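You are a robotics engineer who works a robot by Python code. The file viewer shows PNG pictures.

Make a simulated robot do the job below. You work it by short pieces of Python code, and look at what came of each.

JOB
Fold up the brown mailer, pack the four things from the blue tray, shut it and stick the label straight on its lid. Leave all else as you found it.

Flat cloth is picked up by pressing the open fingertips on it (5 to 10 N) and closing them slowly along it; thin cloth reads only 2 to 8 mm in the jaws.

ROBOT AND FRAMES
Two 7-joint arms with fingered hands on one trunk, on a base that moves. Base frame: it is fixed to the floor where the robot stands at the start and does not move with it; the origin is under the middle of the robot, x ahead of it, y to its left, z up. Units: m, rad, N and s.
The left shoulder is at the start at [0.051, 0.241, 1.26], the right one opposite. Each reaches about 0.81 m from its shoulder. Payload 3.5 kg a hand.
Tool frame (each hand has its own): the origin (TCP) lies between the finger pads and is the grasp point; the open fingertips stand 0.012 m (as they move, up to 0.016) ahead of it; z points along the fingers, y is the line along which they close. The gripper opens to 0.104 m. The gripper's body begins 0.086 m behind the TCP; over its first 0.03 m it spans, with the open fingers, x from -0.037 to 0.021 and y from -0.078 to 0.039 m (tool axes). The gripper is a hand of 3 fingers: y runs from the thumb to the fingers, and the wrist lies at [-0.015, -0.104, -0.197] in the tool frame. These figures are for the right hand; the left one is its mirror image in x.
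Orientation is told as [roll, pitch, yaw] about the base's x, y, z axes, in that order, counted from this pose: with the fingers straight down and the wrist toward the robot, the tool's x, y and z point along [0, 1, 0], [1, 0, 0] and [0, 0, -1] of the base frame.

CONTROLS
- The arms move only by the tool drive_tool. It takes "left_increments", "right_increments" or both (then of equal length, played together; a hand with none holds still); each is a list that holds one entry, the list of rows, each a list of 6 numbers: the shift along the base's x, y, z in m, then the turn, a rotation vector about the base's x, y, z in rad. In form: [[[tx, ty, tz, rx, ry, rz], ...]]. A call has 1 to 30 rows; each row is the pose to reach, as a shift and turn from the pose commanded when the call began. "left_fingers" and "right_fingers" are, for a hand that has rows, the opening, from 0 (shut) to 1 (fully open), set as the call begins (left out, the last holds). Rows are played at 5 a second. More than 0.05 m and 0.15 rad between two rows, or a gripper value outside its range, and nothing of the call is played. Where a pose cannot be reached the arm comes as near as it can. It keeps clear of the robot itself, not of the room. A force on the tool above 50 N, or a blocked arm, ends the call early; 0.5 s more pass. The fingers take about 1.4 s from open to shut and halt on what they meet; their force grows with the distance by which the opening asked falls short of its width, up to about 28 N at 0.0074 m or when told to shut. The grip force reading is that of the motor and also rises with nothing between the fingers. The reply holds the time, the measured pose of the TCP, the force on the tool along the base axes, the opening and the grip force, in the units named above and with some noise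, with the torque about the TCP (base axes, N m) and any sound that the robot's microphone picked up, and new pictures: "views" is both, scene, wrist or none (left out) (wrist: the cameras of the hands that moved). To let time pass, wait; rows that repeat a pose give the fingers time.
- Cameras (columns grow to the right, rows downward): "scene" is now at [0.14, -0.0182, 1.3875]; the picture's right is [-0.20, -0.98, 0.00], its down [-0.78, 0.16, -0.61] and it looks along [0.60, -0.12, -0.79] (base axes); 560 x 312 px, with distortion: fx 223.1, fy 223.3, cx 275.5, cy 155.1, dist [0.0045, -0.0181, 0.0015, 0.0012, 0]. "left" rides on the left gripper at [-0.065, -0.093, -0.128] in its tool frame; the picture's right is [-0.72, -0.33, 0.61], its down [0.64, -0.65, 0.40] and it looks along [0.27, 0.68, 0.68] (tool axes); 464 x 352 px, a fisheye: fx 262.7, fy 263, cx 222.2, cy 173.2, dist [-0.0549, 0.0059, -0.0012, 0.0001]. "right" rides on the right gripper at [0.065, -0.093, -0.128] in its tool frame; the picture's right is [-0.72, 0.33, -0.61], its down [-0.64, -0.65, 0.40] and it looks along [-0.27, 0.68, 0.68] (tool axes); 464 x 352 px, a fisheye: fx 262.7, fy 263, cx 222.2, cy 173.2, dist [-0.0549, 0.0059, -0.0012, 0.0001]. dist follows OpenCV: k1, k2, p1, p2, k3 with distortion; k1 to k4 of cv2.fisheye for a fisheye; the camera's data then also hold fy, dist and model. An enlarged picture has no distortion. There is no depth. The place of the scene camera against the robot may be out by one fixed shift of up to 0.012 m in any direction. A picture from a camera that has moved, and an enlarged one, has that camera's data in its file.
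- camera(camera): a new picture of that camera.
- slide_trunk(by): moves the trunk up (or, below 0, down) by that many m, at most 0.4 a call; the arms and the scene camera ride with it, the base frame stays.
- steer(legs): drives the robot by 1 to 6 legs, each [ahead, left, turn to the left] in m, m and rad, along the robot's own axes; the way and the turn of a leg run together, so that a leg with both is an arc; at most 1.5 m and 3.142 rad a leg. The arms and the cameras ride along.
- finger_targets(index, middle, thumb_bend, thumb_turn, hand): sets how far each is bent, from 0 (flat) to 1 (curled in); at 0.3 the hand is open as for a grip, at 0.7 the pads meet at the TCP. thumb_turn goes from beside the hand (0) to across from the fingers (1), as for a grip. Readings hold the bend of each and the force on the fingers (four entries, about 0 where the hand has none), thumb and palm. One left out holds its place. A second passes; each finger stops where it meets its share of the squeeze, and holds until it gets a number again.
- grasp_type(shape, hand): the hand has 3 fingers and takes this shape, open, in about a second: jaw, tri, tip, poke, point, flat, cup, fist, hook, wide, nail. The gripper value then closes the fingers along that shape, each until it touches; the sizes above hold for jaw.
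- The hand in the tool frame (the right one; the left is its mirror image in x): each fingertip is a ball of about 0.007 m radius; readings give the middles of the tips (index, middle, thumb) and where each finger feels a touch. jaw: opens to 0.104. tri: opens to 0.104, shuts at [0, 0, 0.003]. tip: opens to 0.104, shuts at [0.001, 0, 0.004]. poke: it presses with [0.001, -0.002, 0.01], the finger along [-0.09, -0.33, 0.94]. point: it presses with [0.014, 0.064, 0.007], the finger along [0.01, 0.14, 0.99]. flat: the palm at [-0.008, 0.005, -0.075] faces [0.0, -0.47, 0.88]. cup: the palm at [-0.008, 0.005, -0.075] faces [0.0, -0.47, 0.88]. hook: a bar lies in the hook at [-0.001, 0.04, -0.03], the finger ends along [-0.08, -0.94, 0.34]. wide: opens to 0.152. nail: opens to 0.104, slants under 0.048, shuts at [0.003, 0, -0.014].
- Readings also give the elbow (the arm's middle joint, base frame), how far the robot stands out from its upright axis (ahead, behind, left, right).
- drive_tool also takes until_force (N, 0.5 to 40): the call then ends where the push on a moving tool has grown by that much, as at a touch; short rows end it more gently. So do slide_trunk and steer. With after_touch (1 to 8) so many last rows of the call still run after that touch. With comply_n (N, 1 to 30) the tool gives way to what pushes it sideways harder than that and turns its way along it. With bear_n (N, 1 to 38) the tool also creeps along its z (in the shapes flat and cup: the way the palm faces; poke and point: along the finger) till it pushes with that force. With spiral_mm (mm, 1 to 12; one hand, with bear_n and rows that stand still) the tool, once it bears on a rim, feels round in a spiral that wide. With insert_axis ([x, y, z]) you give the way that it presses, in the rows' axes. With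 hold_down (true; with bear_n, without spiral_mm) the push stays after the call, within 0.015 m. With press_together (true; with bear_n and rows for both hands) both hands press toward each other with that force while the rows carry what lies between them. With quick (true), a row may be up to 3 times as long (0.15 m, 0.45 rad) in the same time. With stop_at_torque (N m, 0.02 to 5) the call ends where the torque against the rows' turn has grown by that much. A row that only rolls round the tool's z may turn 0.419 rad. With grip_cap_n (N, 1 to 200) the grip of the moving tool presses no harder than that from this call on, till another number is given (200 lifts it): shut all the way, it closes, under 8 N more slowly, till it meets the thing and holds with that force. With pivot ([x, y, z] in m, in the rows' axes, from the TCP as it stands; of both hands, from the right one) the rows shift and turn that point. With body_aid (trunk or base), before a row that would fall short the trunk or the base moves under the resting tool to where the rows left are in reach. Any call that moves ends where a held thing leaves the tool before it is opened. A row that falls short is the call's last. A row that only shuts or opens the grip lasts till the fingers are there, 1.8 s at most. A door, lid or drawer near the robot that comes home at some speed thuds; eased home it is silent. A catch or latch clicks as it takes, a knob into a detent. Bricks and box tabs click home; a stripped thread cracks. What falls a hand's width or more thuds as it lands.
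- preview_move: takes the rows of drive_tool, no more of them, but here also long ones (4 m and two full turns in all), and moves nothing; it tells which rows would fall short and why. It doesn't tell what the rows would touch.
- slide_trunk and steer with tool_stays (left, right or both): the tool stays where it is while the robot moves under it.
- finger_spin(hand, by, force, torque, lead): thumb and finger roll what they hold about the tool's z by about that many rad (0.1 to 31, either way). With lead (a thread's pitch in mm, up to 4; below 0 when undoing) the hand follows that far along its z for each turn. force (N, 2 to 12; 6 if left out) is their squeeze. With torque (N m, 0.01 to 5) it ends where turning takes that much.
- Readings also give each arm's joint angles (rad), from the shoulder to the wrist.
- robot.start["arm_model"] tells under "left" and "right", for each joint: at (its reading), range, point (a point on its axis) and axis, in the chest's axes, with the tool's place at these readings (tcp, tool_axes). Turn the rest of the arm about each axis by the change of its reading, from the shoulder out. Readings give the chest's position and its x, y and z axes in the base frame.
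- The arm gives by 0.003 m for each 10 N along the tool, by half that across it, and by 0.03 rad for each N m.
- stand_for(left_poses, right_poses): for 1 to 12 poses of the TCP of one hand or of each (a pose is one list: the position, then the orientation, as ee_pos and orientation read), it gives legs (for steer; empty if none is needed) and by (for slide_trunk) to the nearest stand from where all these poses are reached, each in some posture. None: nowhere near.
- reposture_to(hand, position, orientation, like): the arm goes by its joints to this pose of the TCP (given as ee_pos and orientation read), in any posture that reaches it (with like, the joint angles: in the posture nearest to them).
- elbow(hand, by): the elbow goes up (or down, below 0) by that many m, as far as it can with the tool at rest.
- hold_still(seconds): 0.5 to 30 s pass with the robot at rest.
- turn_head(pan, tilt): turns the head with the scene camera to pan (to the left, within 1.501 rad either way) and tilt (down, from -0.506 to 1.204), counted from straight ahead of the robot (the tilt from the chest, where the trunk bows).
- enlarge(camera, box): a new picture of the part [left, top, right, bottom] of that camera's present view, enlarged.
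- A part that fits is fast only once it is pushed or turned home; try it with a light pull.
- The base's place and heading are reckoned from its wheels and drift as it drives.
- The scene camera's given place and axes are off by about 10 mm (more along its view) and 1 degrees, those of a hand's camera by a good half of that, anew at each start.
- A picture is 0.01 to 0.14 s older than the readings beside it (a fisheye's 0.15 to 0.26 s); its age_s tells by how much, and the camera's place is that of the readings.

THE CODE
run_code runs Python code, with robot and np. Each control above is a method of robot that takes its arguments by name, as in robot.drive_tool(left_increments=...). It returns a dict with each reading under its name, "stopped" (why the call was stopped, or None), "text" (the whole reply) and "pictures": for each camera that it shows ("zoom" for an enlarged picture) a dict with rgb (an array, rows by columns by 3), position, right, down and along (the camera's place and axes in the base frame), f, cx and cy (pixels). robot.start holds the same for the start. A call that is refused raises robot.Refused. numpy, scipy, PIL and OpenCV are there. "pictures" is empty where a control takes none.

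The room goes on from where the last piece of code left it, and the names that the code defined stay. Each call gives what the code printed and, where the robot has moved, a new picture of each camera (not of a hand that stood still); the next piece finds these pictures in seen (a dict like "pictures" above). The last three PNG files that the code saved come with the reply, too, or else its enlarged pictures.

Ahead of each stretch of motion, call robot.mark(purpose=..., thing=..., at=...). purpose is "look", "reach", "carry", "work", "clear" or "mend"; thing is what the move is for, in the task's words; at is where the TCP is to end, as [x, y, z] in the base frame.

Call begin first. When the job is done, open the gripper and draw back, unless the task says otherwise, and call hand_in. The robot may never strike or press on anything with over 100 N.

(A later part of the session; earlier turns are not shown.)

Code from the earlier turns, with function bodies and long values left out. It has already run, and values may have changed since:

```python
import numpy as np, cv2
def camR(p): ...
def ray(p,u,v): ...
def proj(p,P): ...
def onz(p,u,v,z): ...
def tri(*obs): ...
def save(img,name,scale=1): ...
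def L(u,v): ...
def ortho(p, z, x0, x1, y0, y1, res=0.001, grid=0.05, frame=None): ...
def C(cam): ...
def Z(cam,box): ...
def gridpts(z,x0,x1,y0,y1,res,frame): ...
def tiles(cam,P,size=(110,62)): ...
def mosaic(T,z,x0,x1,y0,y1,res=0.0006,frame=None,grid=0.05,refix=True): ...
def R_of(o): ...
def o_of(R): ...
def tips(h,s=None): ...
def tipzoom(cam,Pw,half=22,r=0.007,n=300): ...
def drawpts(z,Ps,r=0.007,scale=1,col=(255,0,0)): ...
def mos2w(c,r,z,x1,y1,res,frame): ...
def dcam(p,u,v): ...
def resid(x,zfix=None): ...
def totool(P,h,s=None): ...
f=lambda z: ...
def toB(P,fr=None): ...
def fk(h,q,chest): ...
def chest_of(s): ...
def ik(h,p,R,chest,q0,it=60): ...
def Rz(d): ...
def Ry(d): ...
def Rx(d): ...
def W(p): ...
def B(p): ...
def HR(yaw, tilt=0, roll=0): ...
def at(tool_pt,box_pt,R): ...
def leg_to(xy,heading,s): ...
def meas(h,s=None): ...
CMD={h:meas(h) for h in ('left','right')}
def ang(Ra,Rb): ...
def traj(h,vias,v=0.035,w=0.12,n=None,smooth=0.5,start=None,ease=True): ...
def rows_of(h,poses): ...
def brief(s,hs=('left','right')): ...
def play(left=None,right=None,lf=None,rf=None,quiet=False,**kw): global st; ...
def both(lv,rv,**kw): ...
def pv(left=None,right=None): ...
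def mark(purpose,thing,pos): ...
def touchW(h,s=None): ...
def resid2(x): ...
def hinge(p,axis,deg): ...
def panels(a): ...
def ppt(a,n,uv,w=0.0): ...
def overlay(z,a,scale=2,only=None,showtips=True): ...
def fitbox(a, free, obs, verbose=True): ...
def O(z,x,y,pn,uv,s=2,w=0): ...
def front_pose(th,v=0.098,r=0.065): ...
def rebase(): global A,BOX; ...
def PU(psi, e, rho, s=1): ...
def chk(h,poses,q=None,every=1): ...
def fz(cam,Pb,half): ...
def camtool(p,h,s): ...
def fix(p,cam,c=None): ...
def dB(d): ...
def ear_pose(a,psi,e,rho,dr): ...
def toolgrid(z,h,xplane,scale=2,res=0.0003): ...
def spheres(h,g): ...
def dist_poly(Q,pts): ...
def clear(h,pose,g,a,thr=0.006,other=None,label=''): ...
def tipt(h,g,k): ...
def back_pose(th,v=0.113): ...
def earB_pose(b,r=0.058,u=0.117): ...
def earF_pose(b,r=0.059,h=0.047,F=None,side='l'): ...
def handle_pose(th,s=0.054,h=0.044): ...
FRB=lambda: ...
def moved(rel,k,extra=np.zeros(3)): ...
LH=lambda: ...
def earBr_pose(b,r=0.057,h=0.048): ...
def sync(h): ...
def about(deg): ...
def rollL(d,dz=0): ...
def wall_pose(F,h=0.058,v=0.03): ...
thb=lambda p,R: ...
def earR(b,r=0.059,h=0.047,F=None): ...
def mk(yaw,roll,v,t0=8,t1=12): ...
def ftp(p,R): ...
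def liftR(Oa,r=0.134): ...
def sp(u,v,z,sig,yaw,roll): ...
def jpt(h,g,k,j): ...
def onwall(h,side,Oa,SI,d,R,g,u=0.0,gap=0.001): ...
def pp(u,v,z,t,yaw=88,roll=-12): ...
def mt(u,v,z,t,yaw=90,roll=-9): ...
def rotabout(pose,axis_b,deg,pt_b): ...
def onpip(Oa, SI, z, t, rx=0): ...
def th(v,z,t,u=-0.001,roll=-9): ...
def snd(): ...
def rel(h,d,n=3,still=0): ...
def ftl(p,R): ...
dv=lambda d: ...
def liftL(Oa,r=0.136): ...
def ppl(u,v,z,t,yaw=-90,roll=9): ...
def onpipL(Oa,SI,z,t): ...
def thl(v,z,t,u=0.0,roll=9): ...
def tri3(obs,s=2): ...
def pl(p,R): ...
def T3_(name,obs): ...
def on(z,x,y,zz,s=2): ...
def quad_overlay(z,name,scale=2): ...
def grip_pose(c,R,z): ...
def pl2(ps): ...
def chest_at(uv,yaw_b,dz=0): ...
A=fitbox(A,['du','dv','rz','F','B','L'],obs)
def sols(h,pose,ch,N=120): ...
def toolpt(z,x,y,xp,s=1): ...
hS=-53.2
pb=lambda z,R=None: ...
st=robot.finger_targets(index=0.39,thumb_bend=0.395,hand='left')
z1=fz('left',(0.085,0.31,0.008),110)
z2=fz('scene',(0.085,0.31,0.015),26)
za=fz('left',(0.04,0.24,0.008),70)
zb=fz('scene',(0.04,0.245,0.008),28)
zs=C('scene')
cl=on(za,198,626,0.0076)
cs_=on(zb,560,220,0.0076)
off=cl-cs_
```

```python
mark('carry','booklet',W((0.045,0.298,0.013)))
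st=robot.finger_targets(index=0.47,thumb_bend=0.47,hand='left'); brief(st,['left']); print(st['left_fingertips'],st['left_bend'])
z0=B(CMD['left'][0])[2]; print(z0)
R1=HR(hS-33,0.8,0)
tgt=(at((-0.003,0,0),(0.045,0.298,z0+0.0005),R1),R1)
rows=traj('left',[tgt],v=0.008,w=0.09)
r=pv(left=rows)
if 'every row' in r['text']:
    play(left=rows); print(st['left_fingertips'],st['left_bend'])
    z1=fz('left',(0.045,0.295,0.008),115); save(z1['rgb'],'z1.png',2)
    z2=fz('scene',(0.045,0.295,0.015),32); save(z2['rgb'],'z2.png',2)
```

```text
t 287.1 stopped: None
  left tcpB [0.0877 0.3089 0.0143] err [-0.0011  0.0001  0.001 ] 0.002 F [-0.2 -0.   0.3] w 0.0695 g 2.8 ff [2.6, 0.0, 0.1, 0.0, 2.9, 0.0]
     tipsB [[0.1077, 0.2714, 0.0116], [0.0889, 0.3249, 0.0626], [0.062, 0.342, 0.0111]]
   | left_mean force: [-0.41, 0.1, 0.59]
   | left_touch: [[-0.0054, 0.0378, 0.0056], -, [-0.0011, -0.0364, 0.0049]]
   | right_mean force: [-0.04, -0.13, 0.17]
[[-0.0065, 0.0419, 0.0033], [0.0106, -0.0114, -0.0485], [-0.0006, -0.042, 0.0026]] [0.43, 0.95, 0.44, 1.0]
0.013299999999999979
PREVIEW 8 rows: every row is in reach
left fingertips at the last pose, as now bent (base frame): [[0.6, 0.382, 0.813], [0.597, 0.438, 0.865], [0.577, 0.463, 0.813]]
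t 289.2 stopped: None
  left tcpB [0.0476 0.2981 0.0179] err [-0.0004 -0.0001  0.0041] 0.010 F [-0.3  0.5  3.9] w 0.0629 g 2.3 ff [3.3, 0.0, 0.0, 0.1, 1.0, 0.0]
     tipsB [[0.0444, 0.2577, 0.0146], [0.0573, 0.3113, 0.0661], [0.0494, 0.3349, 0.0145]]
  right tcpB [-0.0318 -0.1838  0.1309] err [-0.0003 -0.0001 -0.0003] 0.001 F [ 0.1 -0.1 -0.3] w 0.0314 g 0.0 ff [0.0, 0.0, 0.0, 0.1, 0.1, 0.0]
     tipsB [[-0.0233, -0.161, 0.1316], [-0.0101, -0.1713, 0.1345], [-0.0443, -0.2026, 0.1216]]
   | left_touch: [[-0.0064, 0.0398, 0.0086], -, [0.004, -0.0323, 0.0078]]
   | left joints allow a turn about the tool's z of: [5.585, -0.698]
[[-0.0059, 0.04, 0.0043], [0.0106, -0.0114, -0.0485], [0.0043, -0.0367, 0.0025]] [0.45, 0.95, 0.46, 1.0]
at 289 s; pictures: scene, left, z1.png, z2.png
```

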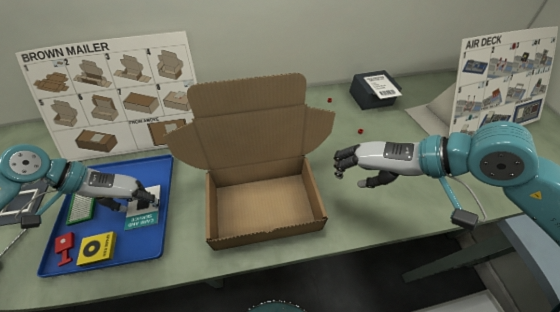

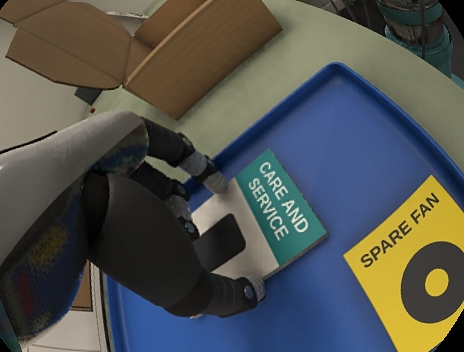

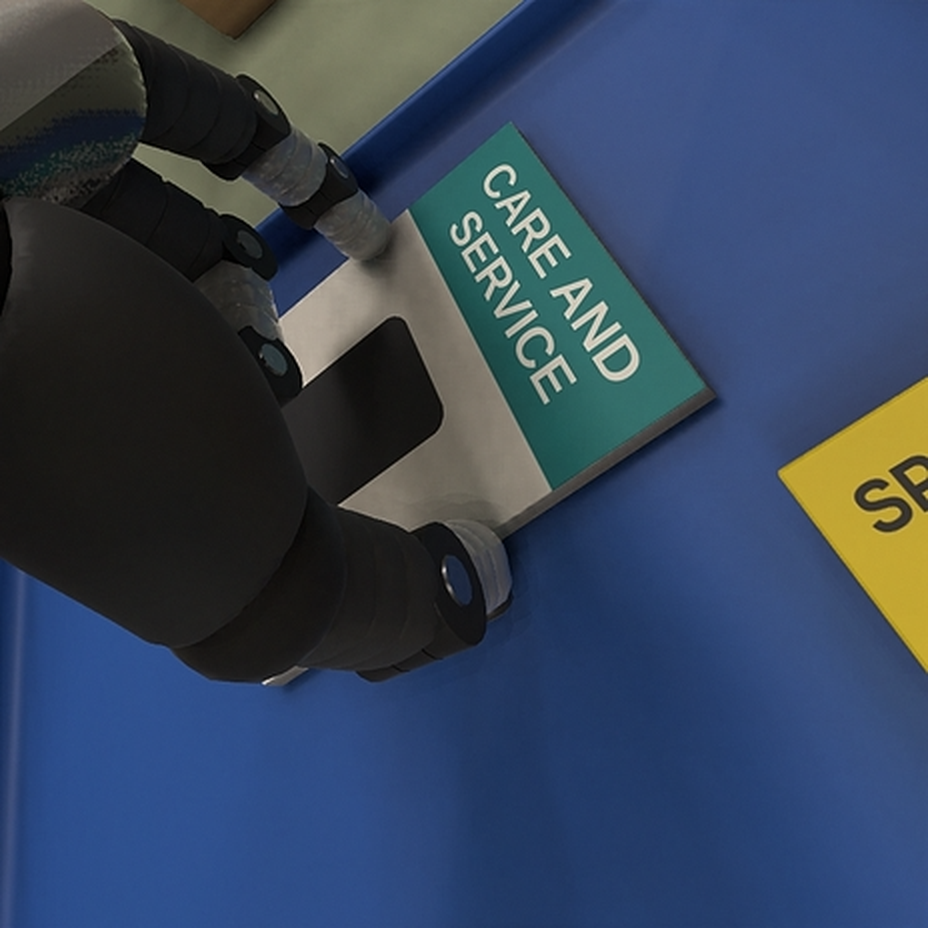

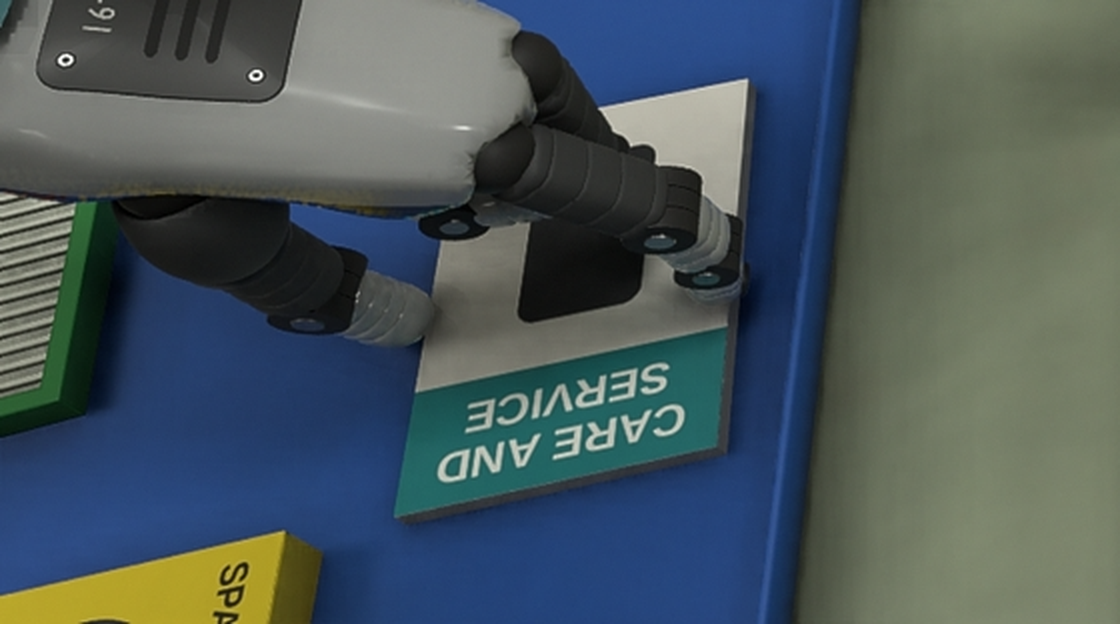

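```python
cs=[on(z1,x,y,0.0076) for x,y in [(511,123),(707,388),(264,683)]]
print(np.round(cs,4), np.linalg.norm(cs[0]-cs[1]), np.linalg.norm(cs[2]-cs[1]))
cB=(cs[0]+cs[2])/2; d=cs[2]-cs[1]; angB=np.degrees(np.arctan2(d[1],d[0])); print(cB,angB)
TH=np.array([0.0,-0.0590,0.002])
def thp(u,v,z,tilt,tp=TH,hd=-90): R=HR(hd,tilt,0); return (at(tp,(u,v,z),R),R)
uB=float(cB[0])
tgt=thp(uB,0.352,0.0165,17)
p,R=CMD['left']
rows=traj('left',[(p+[0,0,0.007],R),tgt],v=0.012,w=0.1,smooth=0.3)
print(B(tgt[0])); r=pv(left=rows)
if 'every row' in r['text']:
    mark('reach','booklet',thp(uB,0.338,0.0085,17)[0])
    play(left=rows,grip_cap_n=200)
    st=robot.grasp_type(shape='jaw',hand='left'); brief(st,['left']); print(st['left_fingertips'],st['left_bend'])
    z1=fz('left',(0.045,0.295,0.008),130); save(z1['rgb'],'z1.png',2)
    z2=fz('scene',(0.045,0.30,0.015),32); save(z2['rgb'],'z2.png',2)
```

```text
[[ 0.0026  0.2532  0.0076]
 [-0.0011  0.3271  0.0076]
 [ 0.1042  0.3318  0.0076]] 0.07395148090299193 0.105413327336729
[0.0534 0.2925 0.0076] 2.5808618440315456
[0.0534 0.2962 0.0357]
PREVIEW 5 rows: every row is in reach
left fingertips at the last pose, as now bent (base frame): [[0.602, 0.383, 0.846], [0.6, 0.449, 0.882], [0.591, 0.457, 0.825]]
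t 290.0 stopped: stopped in row 2 (left hand): the held thing left the tool; the commanded pose is now the measured one
  left tcpB [0.0478 0.2978 0.0166] err [-0.0055  0.0016 -0.0191] 0.280 F [0.5 0.7 1.8] w 0.062 g 0.9 ff [1.5, 0.1, 0.0, 0.0, 0.4, 0.0]
     tipsB [[0.0444, 0.2589, 0.0144], [0.0576, 0.311, 0.0648], [0.0503, 0.3362, 0.0127]]
  right tcpB [-0.0318 -0.1838  0.131 ] err [-0.0003 -0.0001 -0.0002] 0.001 F [-1.   0.8  0.1] w 0.0314 g 0.2 ff [0.0, 0.1, 0.0, 0.0, 0.0, 0.1]
     tipsB [[-0.0233, -0.161, 0.1317], [-0.0101, -0.1713, 0.1346], [-0.0443, -0.2026, 0.1217]]
   | left_touch: [[-0.0064, 0.0385, 0.0101], -, [0.0049, -0.0329, 0.0069]]
   | left joints allow a turn about the tool's z of: [5.585, -0.698]
   | stopped in row 2 (left hand): the held thing left the tool; the commanded pose is now the measured one
t 290.9 stopped: None
  left tcpB [0.0474 0.2991 0.0179] err [-0.0004  0.0014  0.0018] 0.003 F [-0.5  0.   0.1] w 0.0932 g 0.0 ff [0.7, 0.0, 0.0, 0.0, 0.1, 0.0]
     tipsB [[0.0452, 0.2437, 0.0148], [0.0623, 0.2466, 0.0155], [0.0445, 0.3547, 0.0137]]
   | left_touch: [[-0.0074, 0.0615, 0.0044], -, -]
[[-0.0059, 0.055, 0.0044], [0.0114, 0.0533, 0.0037], [0.0009, -0.0558, 0.0029]] [0.33, 0.34, 0.35, 0.98]
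at 291 s; pictures: scene, left, z1.png, z2.png
```

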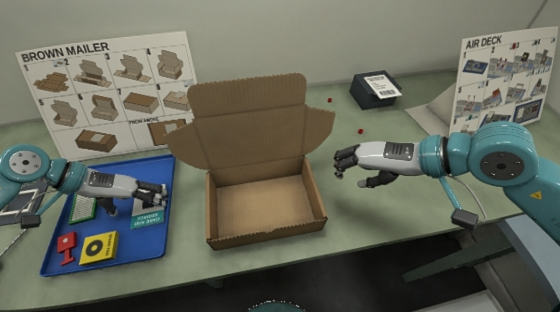

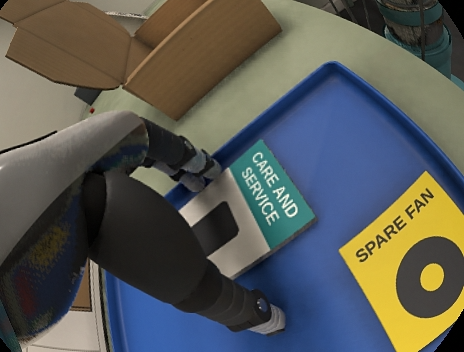

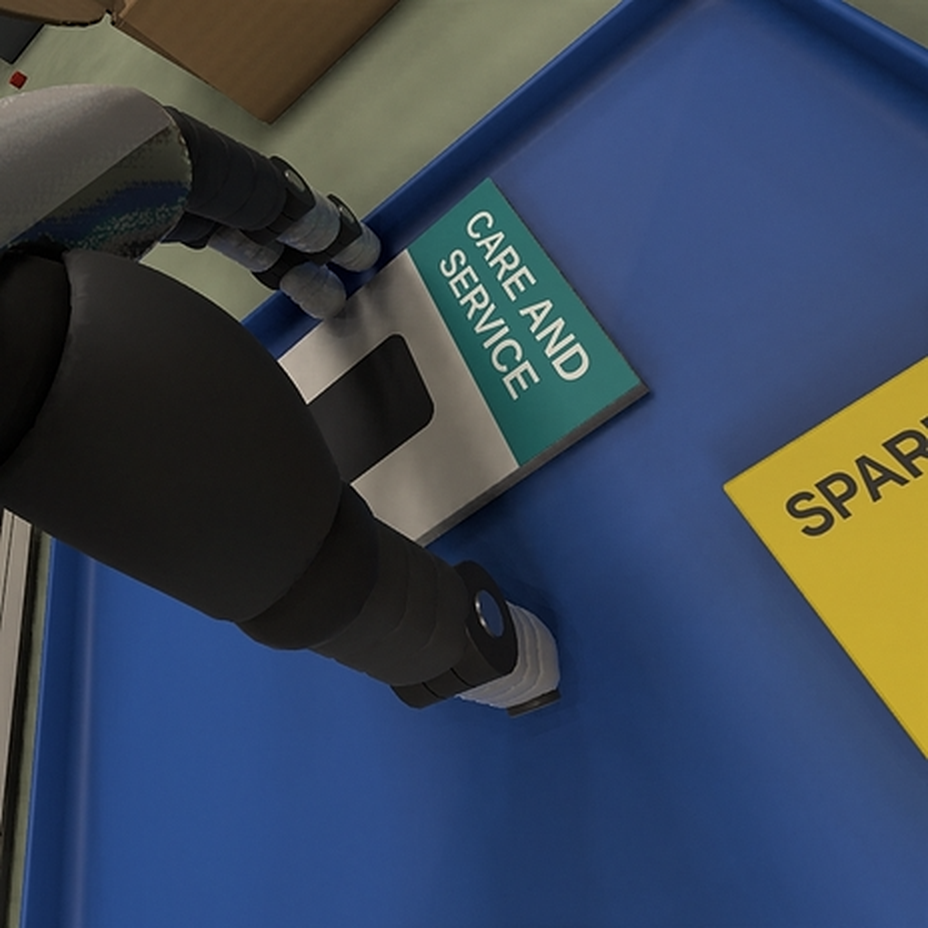

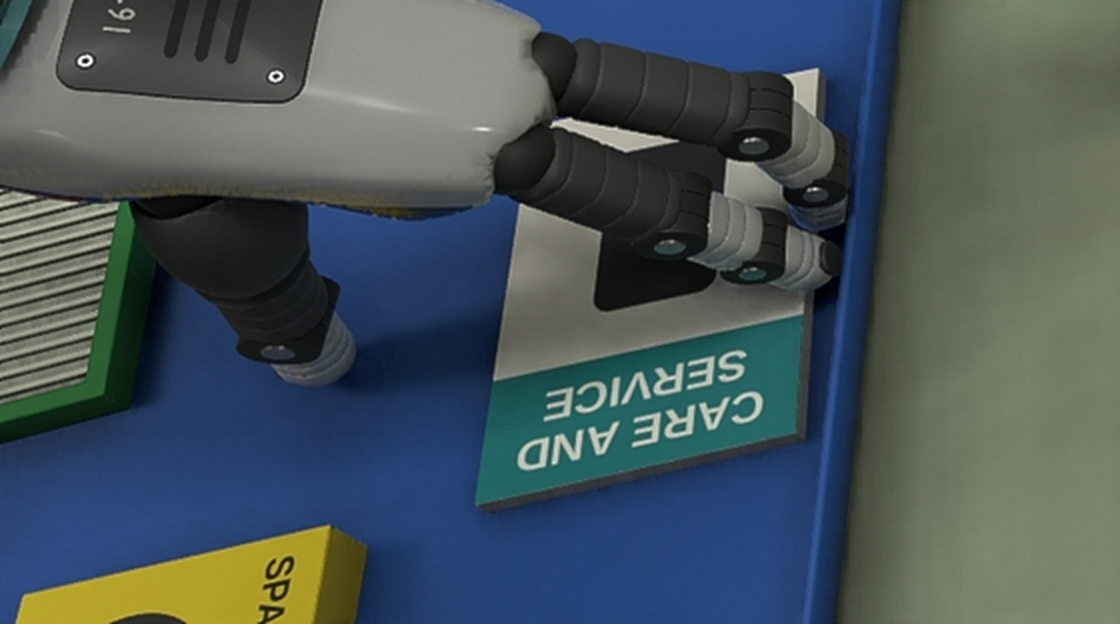

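```python
cs=[on(z1,x,y,0.0076) for x,y in [(491,177),(639,383)]]; print(np.round(cs,4))
uB=0.054
tgt=thp(uB,0.345,0.013,17)
p,R=CMD['left']
rows=traj('left',[tgt],v=0.012,w=0.1,smooth=0.3)
rows[0]=(rows[0][0]+dv((0,0.002,0.002)),rows[0][1])
play(left=rows,lf=1.0); print(st['left_fingertips'],st['left_bend'])
z1=fz('left',(0.045,0.29,0.008),130); save(z1['rgb'],'z1.png',2)
z2=fz('scene',(0.045,0.29,0.015),32); save(z2['rgb'],'z2.png',2)
```

```text
[[ 0.0019  0.248   0.0076]
 [-0.0009  0.3202  0.0076]]
t 292.6 stopped: None
  left tcpB [0.0536 0.2897 0.0334] err [-0.0004  0.0005  0.0012] 0.005 F [-0.7  0.1  0.2] w 0.0974 g 0.1 ff [0.0, 0.0, 0.1, 0.1, 0.0, 0.1]
     tipsB [[0.0477, 0.232, 0.0479], [0.0649, 0.2319, 0.0467], [0.054, 0.3449, 0.0142]]
  right tcpB [-0.0317 -0.1837  0.131 ] err [-0.0002 -0.     -0.0002] 0.001 F [-0.1  0.1 -0.6] w 0.0314 g 0.0 ff [0.0, 0.0, 0.0, 0.1, 0.0, 0.1]
     tipsB [[-0.0232, -0.1609, 0.1317], [-0.01, -0.1712, 0.1346], [-0.0442, -0.2025, 0.1217]]
   | left joints allow a turn about the tool's z of: [5.236, -0.873]
[[-0.006, 0.0594, 0.0031], [0.0112, 0.0592, 0.0043], [0.0004, -0.0584, 0.0021]] [0.3, 0.3, 0.33, 0.97]
at 293 s; pictures: scene, left, z1.png, z2.png
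```

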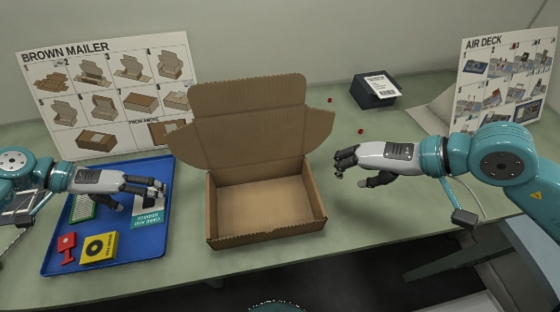

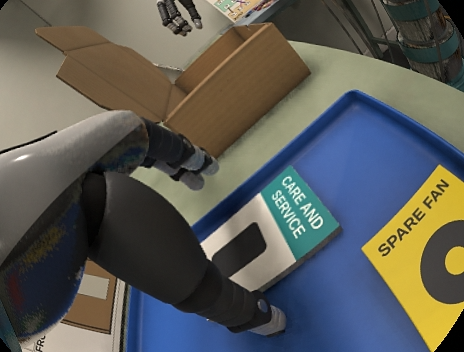

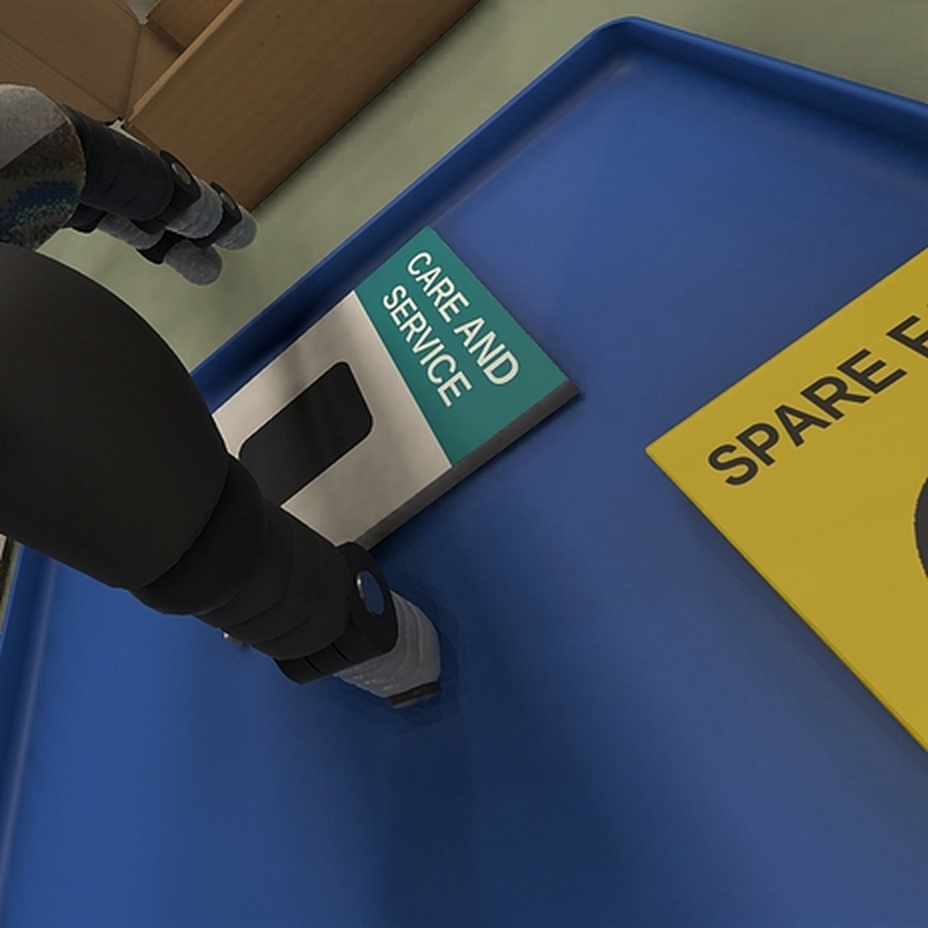

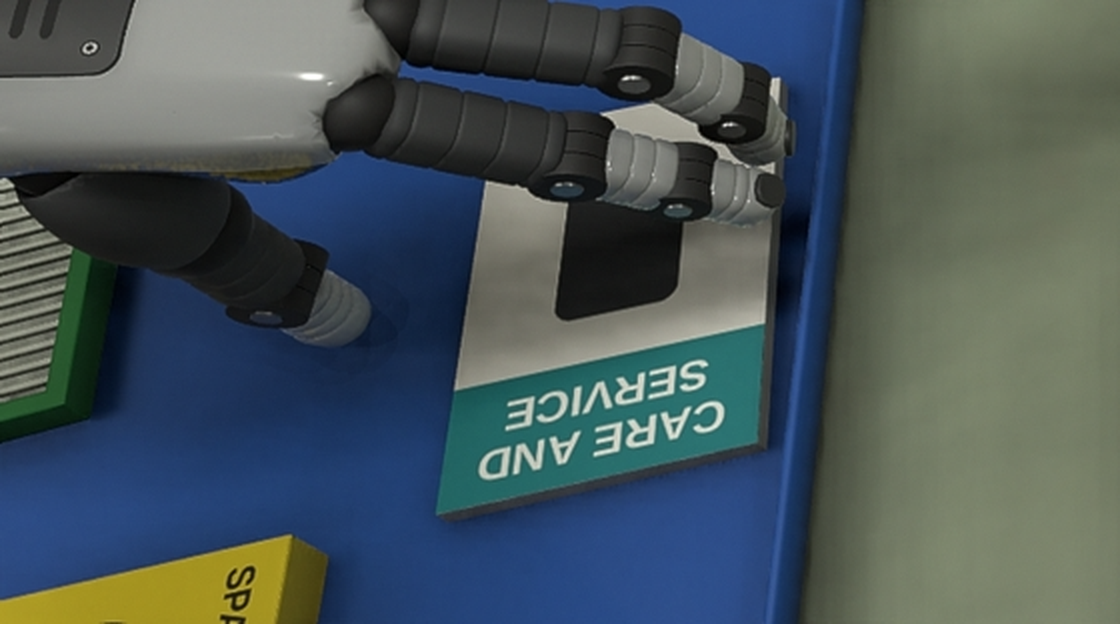

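```python
cs=[on(z1,x,y,0.0076) for x,y in [(429,225),(569,381),(223,636)]]; print(np.round(cs,4))
for h in (0.013,): print('rim sil',on(z1,250,314,h).round(4),on(z1,550,66,h).round(4))
TH=np.array([0.0004,-0.0584,0.0021])
def thp(u,v,z,tilt,tp=None,hd=-90): R=HR(hd,tilt,0); return (at(TH if tp is None else tp,(u,v,z),R),R)
mark('work','booklet',thp(uB,0.316,0.0085,17)[0])
rows=[thp(uB,v,z,17) for v,z in ((0.339,0.011),(0.333,0.009),(0.328,0.0085),(0.323,0.0085),(0.319,0.0083),(0.3165,0.008),(0.3165,0.008))]
play(left=rows); print(st['left_fingertips'],st['left_bend'])
z1=fz('left',(0.045,0.285,0.008),130); save(z1['rgb'],'z1.png',2)
z2=fz('scene',(0.045,0.28,0.015),28); save(z2['rgb'],'z2.png',2)
```

```text
[[ 0.0028  0.2412  0.0076]
 [-0.0005  0.3149  0.0076]
 [ 0.1048  0.3185  0.0076]]
rim sil [0.0736 0.2199 0.013 ] [-0.0556  0.2256  0.013 ]
t 295.1 stopped: None
  left tcpB [0.0533 0.2619 0.0281] err [-0.0003  0.0006  0.001 ] 0.005 F [0.2 1.  1.8] w 0.1023 g 0.1 ff [0.1, 0.0, 0.0, 0.0, 1.4, 0.1]
     tipsB [[0.0474, 0.2041, 0.0423], [0.0646, 0.204, 0.0411], [0.0536, 0.3172, 0.0092]]
  right tcpB [-0.0317 -0.1837  0.131 ] err [-0.0002 -0.     -0.0002] 0.001 F [ 0.5 -0.3  0.2] w 0.0314 g 0.0 ff [0.1, 0.0, 0.0, 0.0, 0.0, 0.0]
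     tipsB [[-0.0232, -0.1609, 0.1317], [-0.01, -0.1712, 0.1346], [-0.0442, -0.2025, 0.1217]]
   | left_touch: [-, -, [-0.0014, -0.0642, 0.0072]]
   | left joints allow a turn about the tool's z of: [5.934, -0.873]
[[-0.006, 0.0594, 0.0031], [0.0112, 0.0592, 0.0043], [0.0004, -0.0584, 0.0021]] [0.3, 0.3, 0.3, 0.97]
at 295 s; pictures: scene, left, z1.png, z2.png
```

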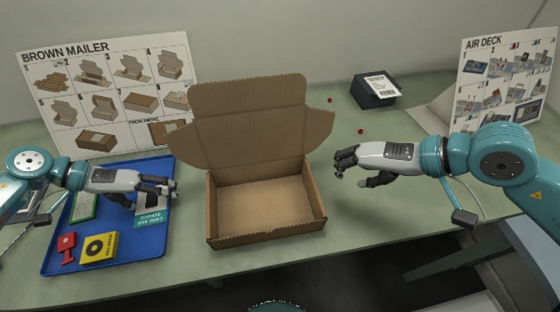

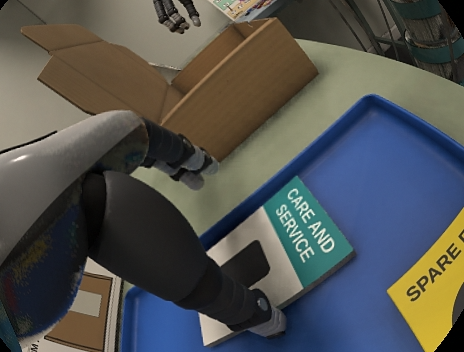

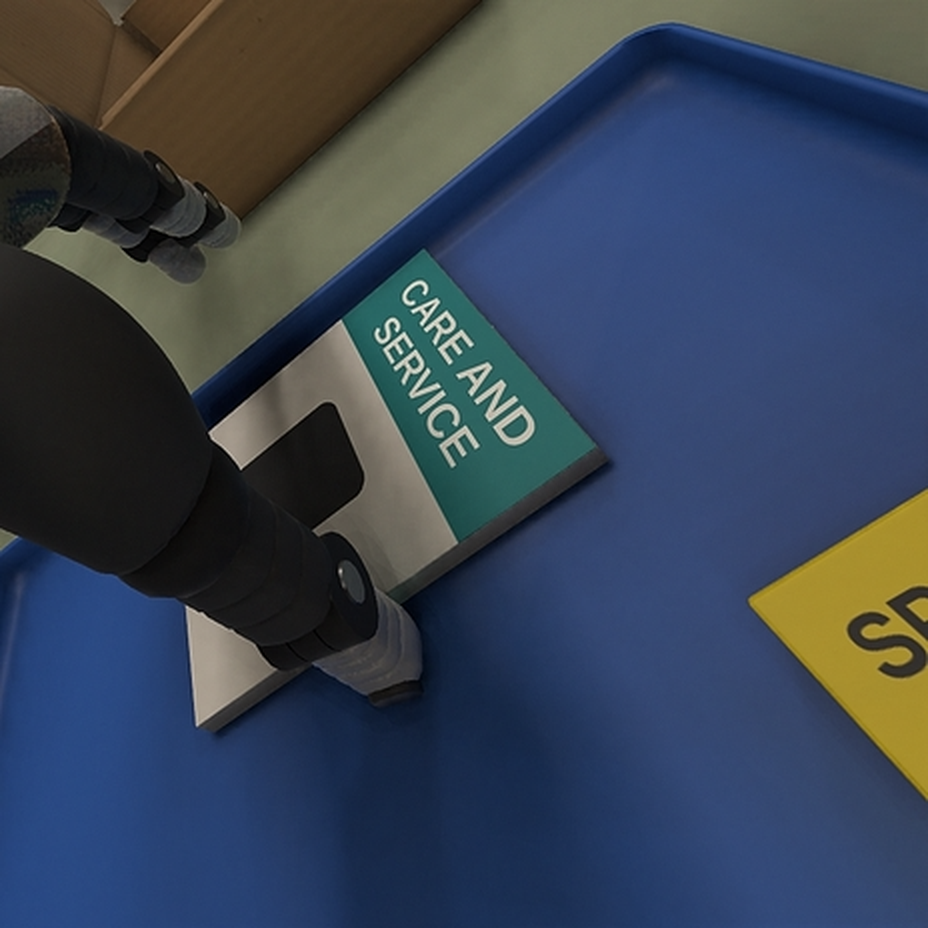

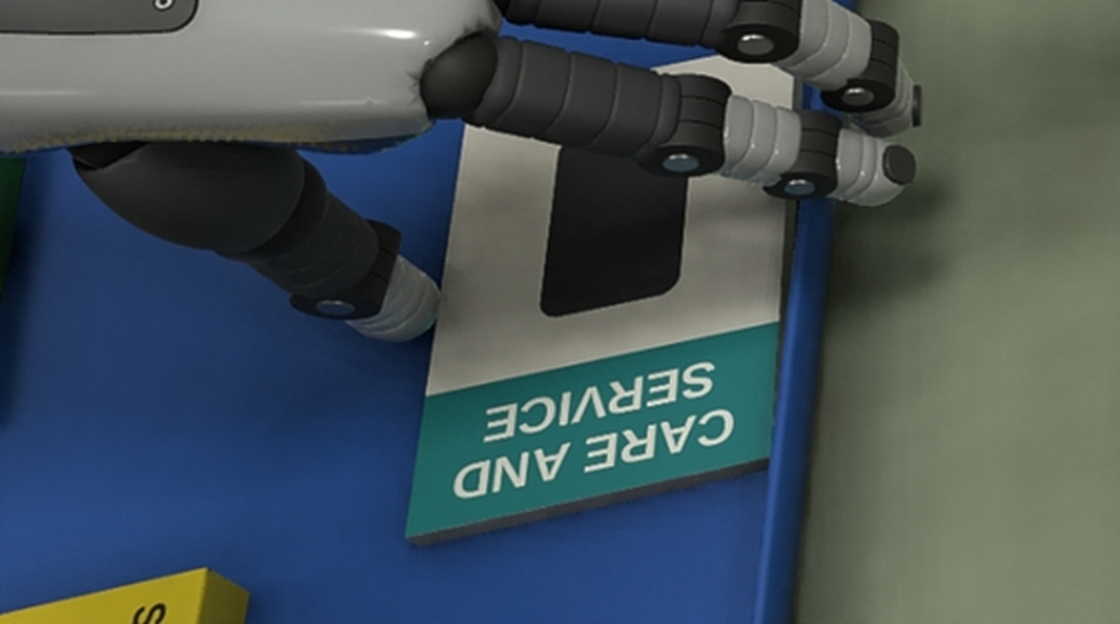

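```python
cs=[on(z1,x,y,0.0076) for x,y in [(424,249),(598,446),(198,726)]]; print(np.round(cs,4))
for h in (0.013,): print('rim sil',on(z1,250,346,h).round(4),on(z1,600,59,h).round(4))
a=on(z2,406,538,0.0076); off=cs[1]-a; print(off)
for h in (0.013,0.014): print('scene inner',(on(z2,797,210,h)+off).round(4),(on(z2,756,600,h)+off).round(4),'book right',(on(z2,778,323,0.0076)+off).round(4))
za=fz('scene',(0.03,0.235,0.008),9); save(za['rgb'],'za.png',2)
zb=fz('left',(0.0,0.235,0.008),30); save(zb['rgb'],'zb.png',2)
```

```text
[[ 0.003   0.2344  0.0076]
 [-0.0005  0.3082  0.0076]
 [ 0.1043  0.3126  0.0076]]
rim sil [0.0652 0.2238 0.013 ] [-0.0636  0.226   0.013 ]
[-0.0024 -0.0012  0.    ]
scene inner [0.0585 0.2325 0.013 ] [-0.0301  0.2323  0.013 ] book right [0.0342 0.2363 0.0076]
scene inner [0.058  0.2321 0.014 ] [-0.0306  0.2319  0.014 ] book right [0.0342 0.2363 0.0076]
at 295 s; pictures: za.png, zb.png
```

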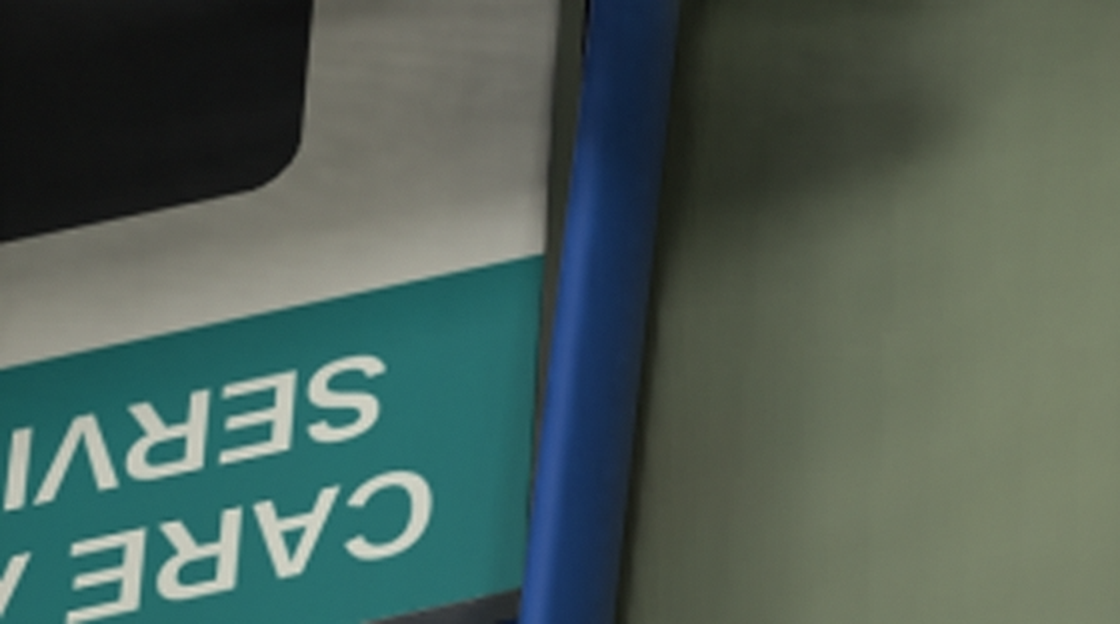

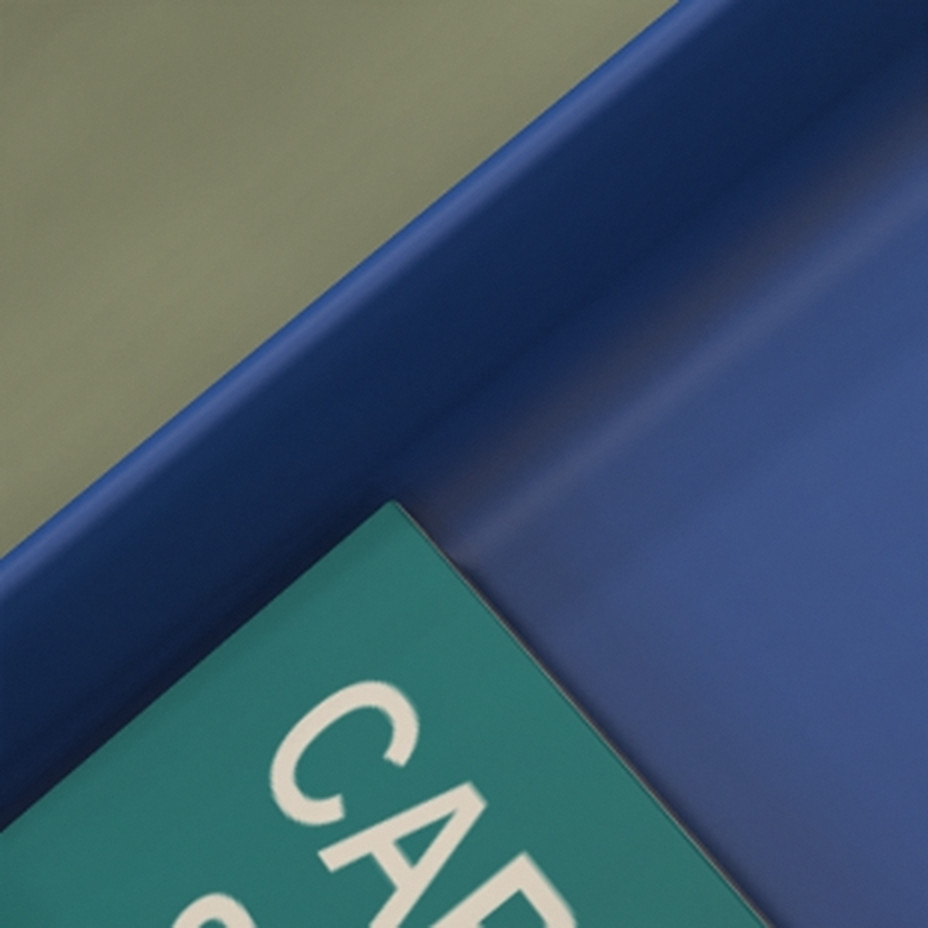

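```python
rows=[thp(uB,v,z,t) for v,z,t in ((0.3140,0.0085,13),(0.3115,0.008,10),(0.3100,0.0068,10),(0.3100,0.0064,10),(0.3100,0.0064,10))]
play(left=rows); print(st['left_fingertips'],st['left_bend'])
z1=fz('left',(0.045,0.28,0.008),130); save(z1['rgb'],'z1.png',2)
z2=fz('scene',(0.045,0.27,0.015),26); save(z2['rgb'],'z2.png',2)
```

```text
t 296.2 stopped: None
  left tcpB [0.0539 0.2548 0.0199] err [0.0003 0.0019 0.0013] 0.009 F [0.3 0.7 3.6] w 0.1023 g 0.0 ff [0.1, 0.0, 0.0, 0.0, 3.3, 0.0]
     tipsB [[0.0482, 0.1956, 0.0267], [0.0654, 0.1957, 0.0255], [0.0537, 0.3138, 0.0073]]
  right tcpB [-0.0318 -0.1837  0.131 ] err [-0.0003 -0.     -0.0002] 0.000 F [-0.3  0.1 -0.1] w 0.0314 g 0.0 ff [0.0, 0.1, 0.1, 0.1, 0.1, 0.0]
     tipsB [[-0.0233, -0.1609, 0.1317], [-0.0101, -0.1712, 0.1346], [-0.0443, -0.2025, 0.1217]]
   | left_touch: [-, -, [-0.0012, -0.0608, 0.008]]
   | left joints allow a turn about the tool's z of: [5.76, -0.698]
[[-0.006, 0.0594, 0.0031], [0.0112, 0.0592, 0.0043], [0.0, -0.0603, 0.0026]] [0.3, 0.3, 0.3, 0.97]
at 296 s; pictures: scene, left, z1.png, z2.png
```

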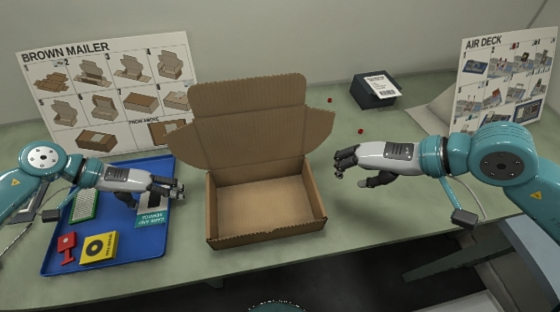

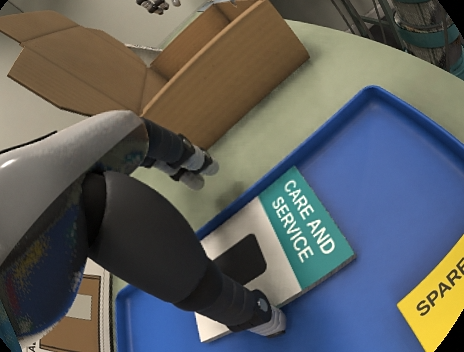

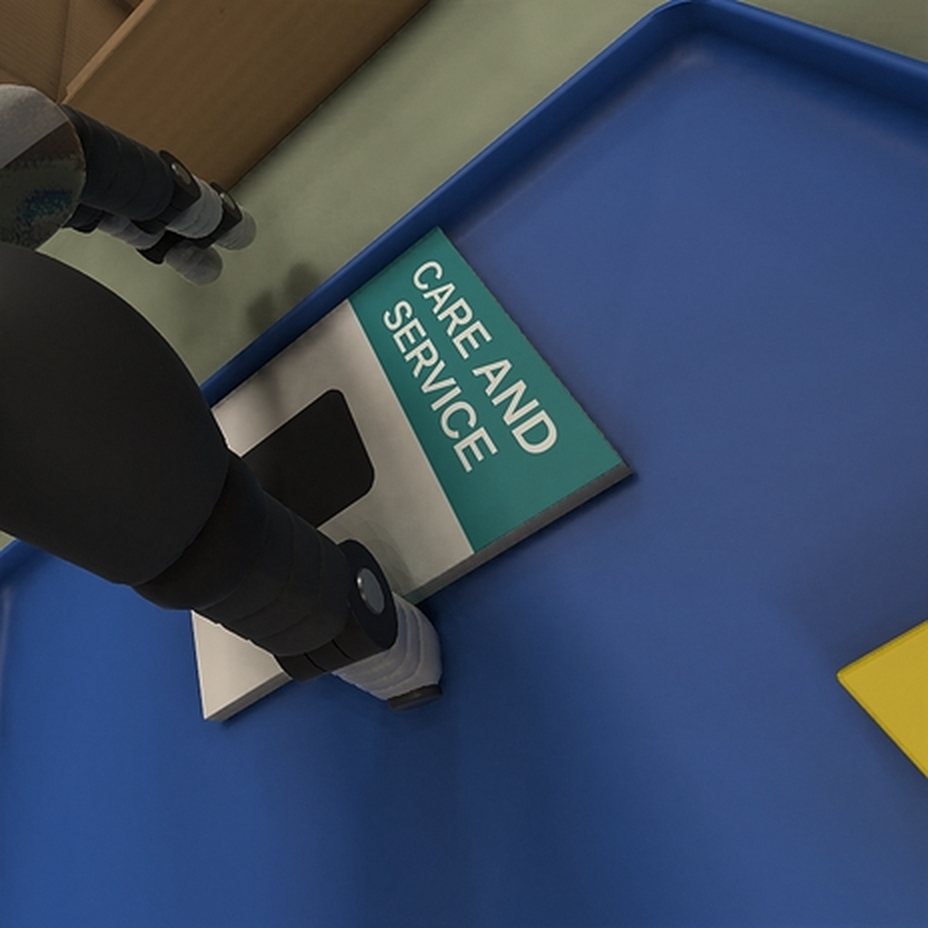

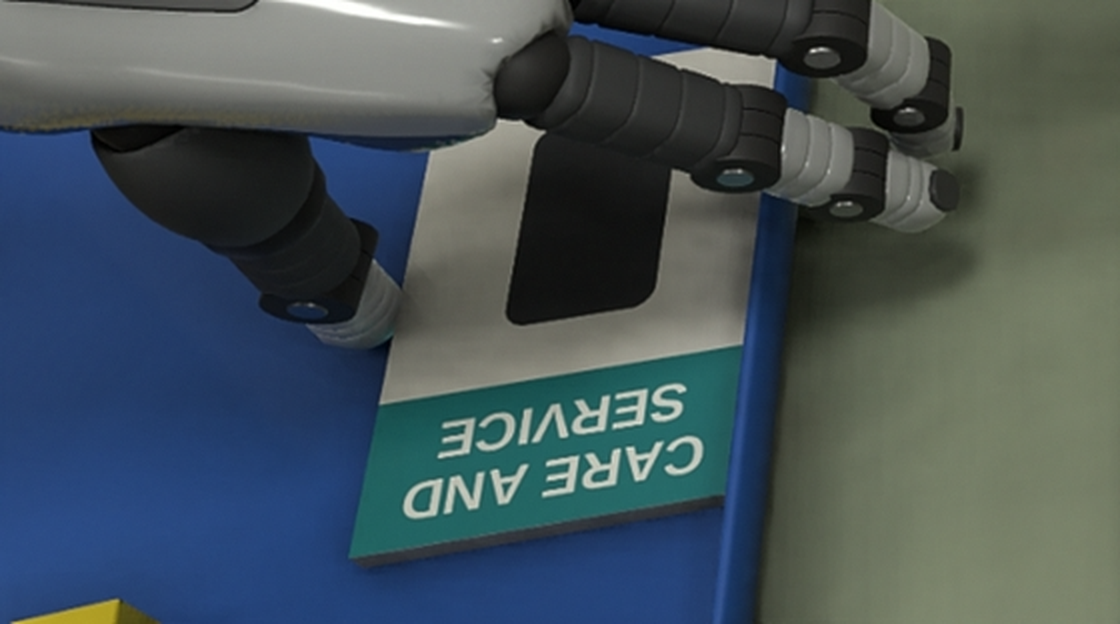

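```python
vr=0.2333; tb=0.0057
def pivpt(th,R,h,dl):
    a=np.radians(th); return vr-dl+tb*np.sin(a)+R*np.cos(a)-h*np.sin(a), 0.002+R*np.sin(a)+h*np.cos(a)
ths=[4,10,16,22,28,34,39,43,46,48]; tls=[15,21,27,33,39,45,50,54,57,59]
rows=[]
for k,(th,tl) in enumerate(zip(ths,tls)):
    rho=np.radians(th+tl-10); h=0.0056-0.007*rho; R=0.0772
    if h<0:
        ph=-h/0.007; h=-0.007*np.sin(ph); R-=0.007*(1-np.cos(ph))
    v,z=pivpt(th,R,h,0.0016*min(k+1,4)+0.0010*max(0,k-3)); rows.append(thp(uB,v,z,tl)); print(th,tl,round(h,4),round(v,4),round(z,4))
dl=0.0124
for R,h,tl in ((0.071,-0.0068,59),(0.066,-0.0072,57),(0.062,-0.0072,54)):
    v,z=pivpt(48,R,h,dl); rows.append(thp(uB,v,z,tl)); print(round(v,4),round(z,4))
r=pv(left=rows); q=chk('left',rows,every=3)
for k in (0,5,9,12): clear('left',rows[k],1.0,A,thr=0.05,label=str(k))
```

```text
4 15 0.0045 0.3088 0.0119
10 21 0.003 0.3066 0.0184
16 27 0.0016 0.3038 0.0248
22 33 0.0001 0.3006 0.031
28 39 -0.0014 0.2973 0.037
34 45 -0.0028 0.2932 0.0426
39 50 -0.0038 0.289 0.0469
43 54 -0.0046 0.2851 0.0501
46 57 -0.0051 0.2818 0.0524
48 59 -0.0055 0.2791 0.0538
0.2777 0.0502
0.2746 0.0462
0.272 0.0433
PREVIEW 13 rows: every row is in reach
left fingertips at the last pose, as now bent (base frame): [[0.618, 0.331, 0.94], [0.635, 0.335, 0.939], [0.604, 0.4, 0.844]]
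0 0.0000 [ 0.7   0.84 -0.77  1.5  -1.27  1.19  1.77] elb [-0.19  0.5   0.23] wr [0.069 0.405 0.193] cam [-0.011  0.376  0.129]
3 0.0000 [ 0.62  0.82 -0.63  1.37 -0.97  1.3   1.54] elb [-0.2   0.49  0.22] wr [0.069 0.448 0.173] cam [-0.011  0.4    0.121]
6 0.0000 [ 0.58  0.74 -0.53  1.21 -0.74  1.46  1.4 ] elb [-0.2   0.48  0.21] wr [0.069 0.471 0.14 ] cam [-0.011  0.411  0.104]
9 0.0001 [ 0.57  0.69 -0.5   1.11 -0.65  1.55  1.35] elb [-0.2   0.46  0.2 ] wr [0.069 0.474 0.117] cam [-0.011  0.408  0.091]
12 0.0000 [ 0.57  0.7  -0.53  1.17 -0.71  1.48  1.37] elb [-0.2   0.47  0.2 ] wr [0.069 0.46  0.123] cam [-0.011  0.398  0.092]
0 {'t_tip|table': 7, 't_dist|table': 12, 't_mid|table': 34, 'm_tip|table': 36, 'i_tip|table': 38, 'i_dist|table': 41, 'm_dist|table': 41, 'm_mid|Wl': 45}
5 {'m_tip|Wl': 36, 'm_dist|Wl': 36, 't_tip|table': 38, 'm_mid|Wl': 41, 't_dist|table': 42, 'i_tip|Wl': 48}
9 {'m_tip|Wl': 40, 'm_dist|Wl': 42, 't_tip|table': 49}
12 {'m_tip|Wl': 27, 'm_dist|Wl': 29, 'm_mid|Wl': 38, 't_tip|table': 39, 'i_tip|Wl': 42, 't_dist|table': 42, 'i_dist|Wl': 44}
at 296 s; pictures: scene
```

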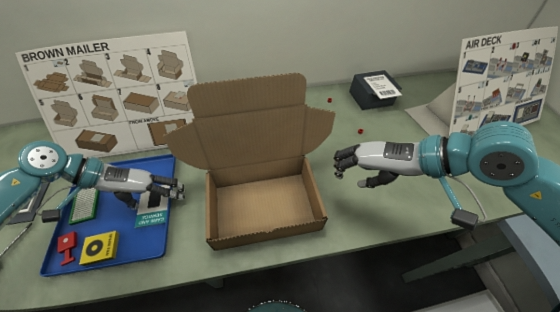

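```python
mark('work','booklet',rows[-1][0])
play(left=rows); print(st['left_fingertips'],st['left_bend'])
z1=fz('left',(0.05,0.26,0.03),140); save(z1['rgb'],'z1.png',2)
z2=fz('scene',(0.045,0.27,0.04),36); save(z2['rgb'],'z2.png',2)
```

```text
t 299.3 stopped: None
  left tcpB [0.0534 0.2411 0.0926] err [-0.0002  0.0017  0.0009] 0.003 F [-0.9 -0.3 -0.6] w 0.1023 g 0.0 ff [0.0, 0.1, 0.0, 0.0, 0.0, 0.0]
     tipsB [[0.0474, 0.2036, 0.1388], [0.0646, 0.2028, 0.138], [0.0535, 0.2744, 0.0423]]
  right tcpB [-0.0316 -0.1836  0.1309] err [-0.0001  0.     -0.0003] 0.001 F [ 0.7  0.4 -0.1] w 0.0314 g 0.0 ff [0.0, 0.0, 0.0, 0.0, 0.0, 0.1]
     tipsB [[-0.0231, -0.1609, 0.1316], [-0.0099, -0.1712, 0.1345], [-0.044, -0.2025, 0.1216]]
   | left joints allow a turn about the tool's z of: [4.538, -1.396]
[[-0.006, 0.0594, 0.0031], [0.0112, 0.0592, 0.0043], [0.0, -0.0603, 0.0026]] [0.3, 0.3, 0.3, 0.97]
at 299 s; pictures: scene, left, z1.png, z2.png
```

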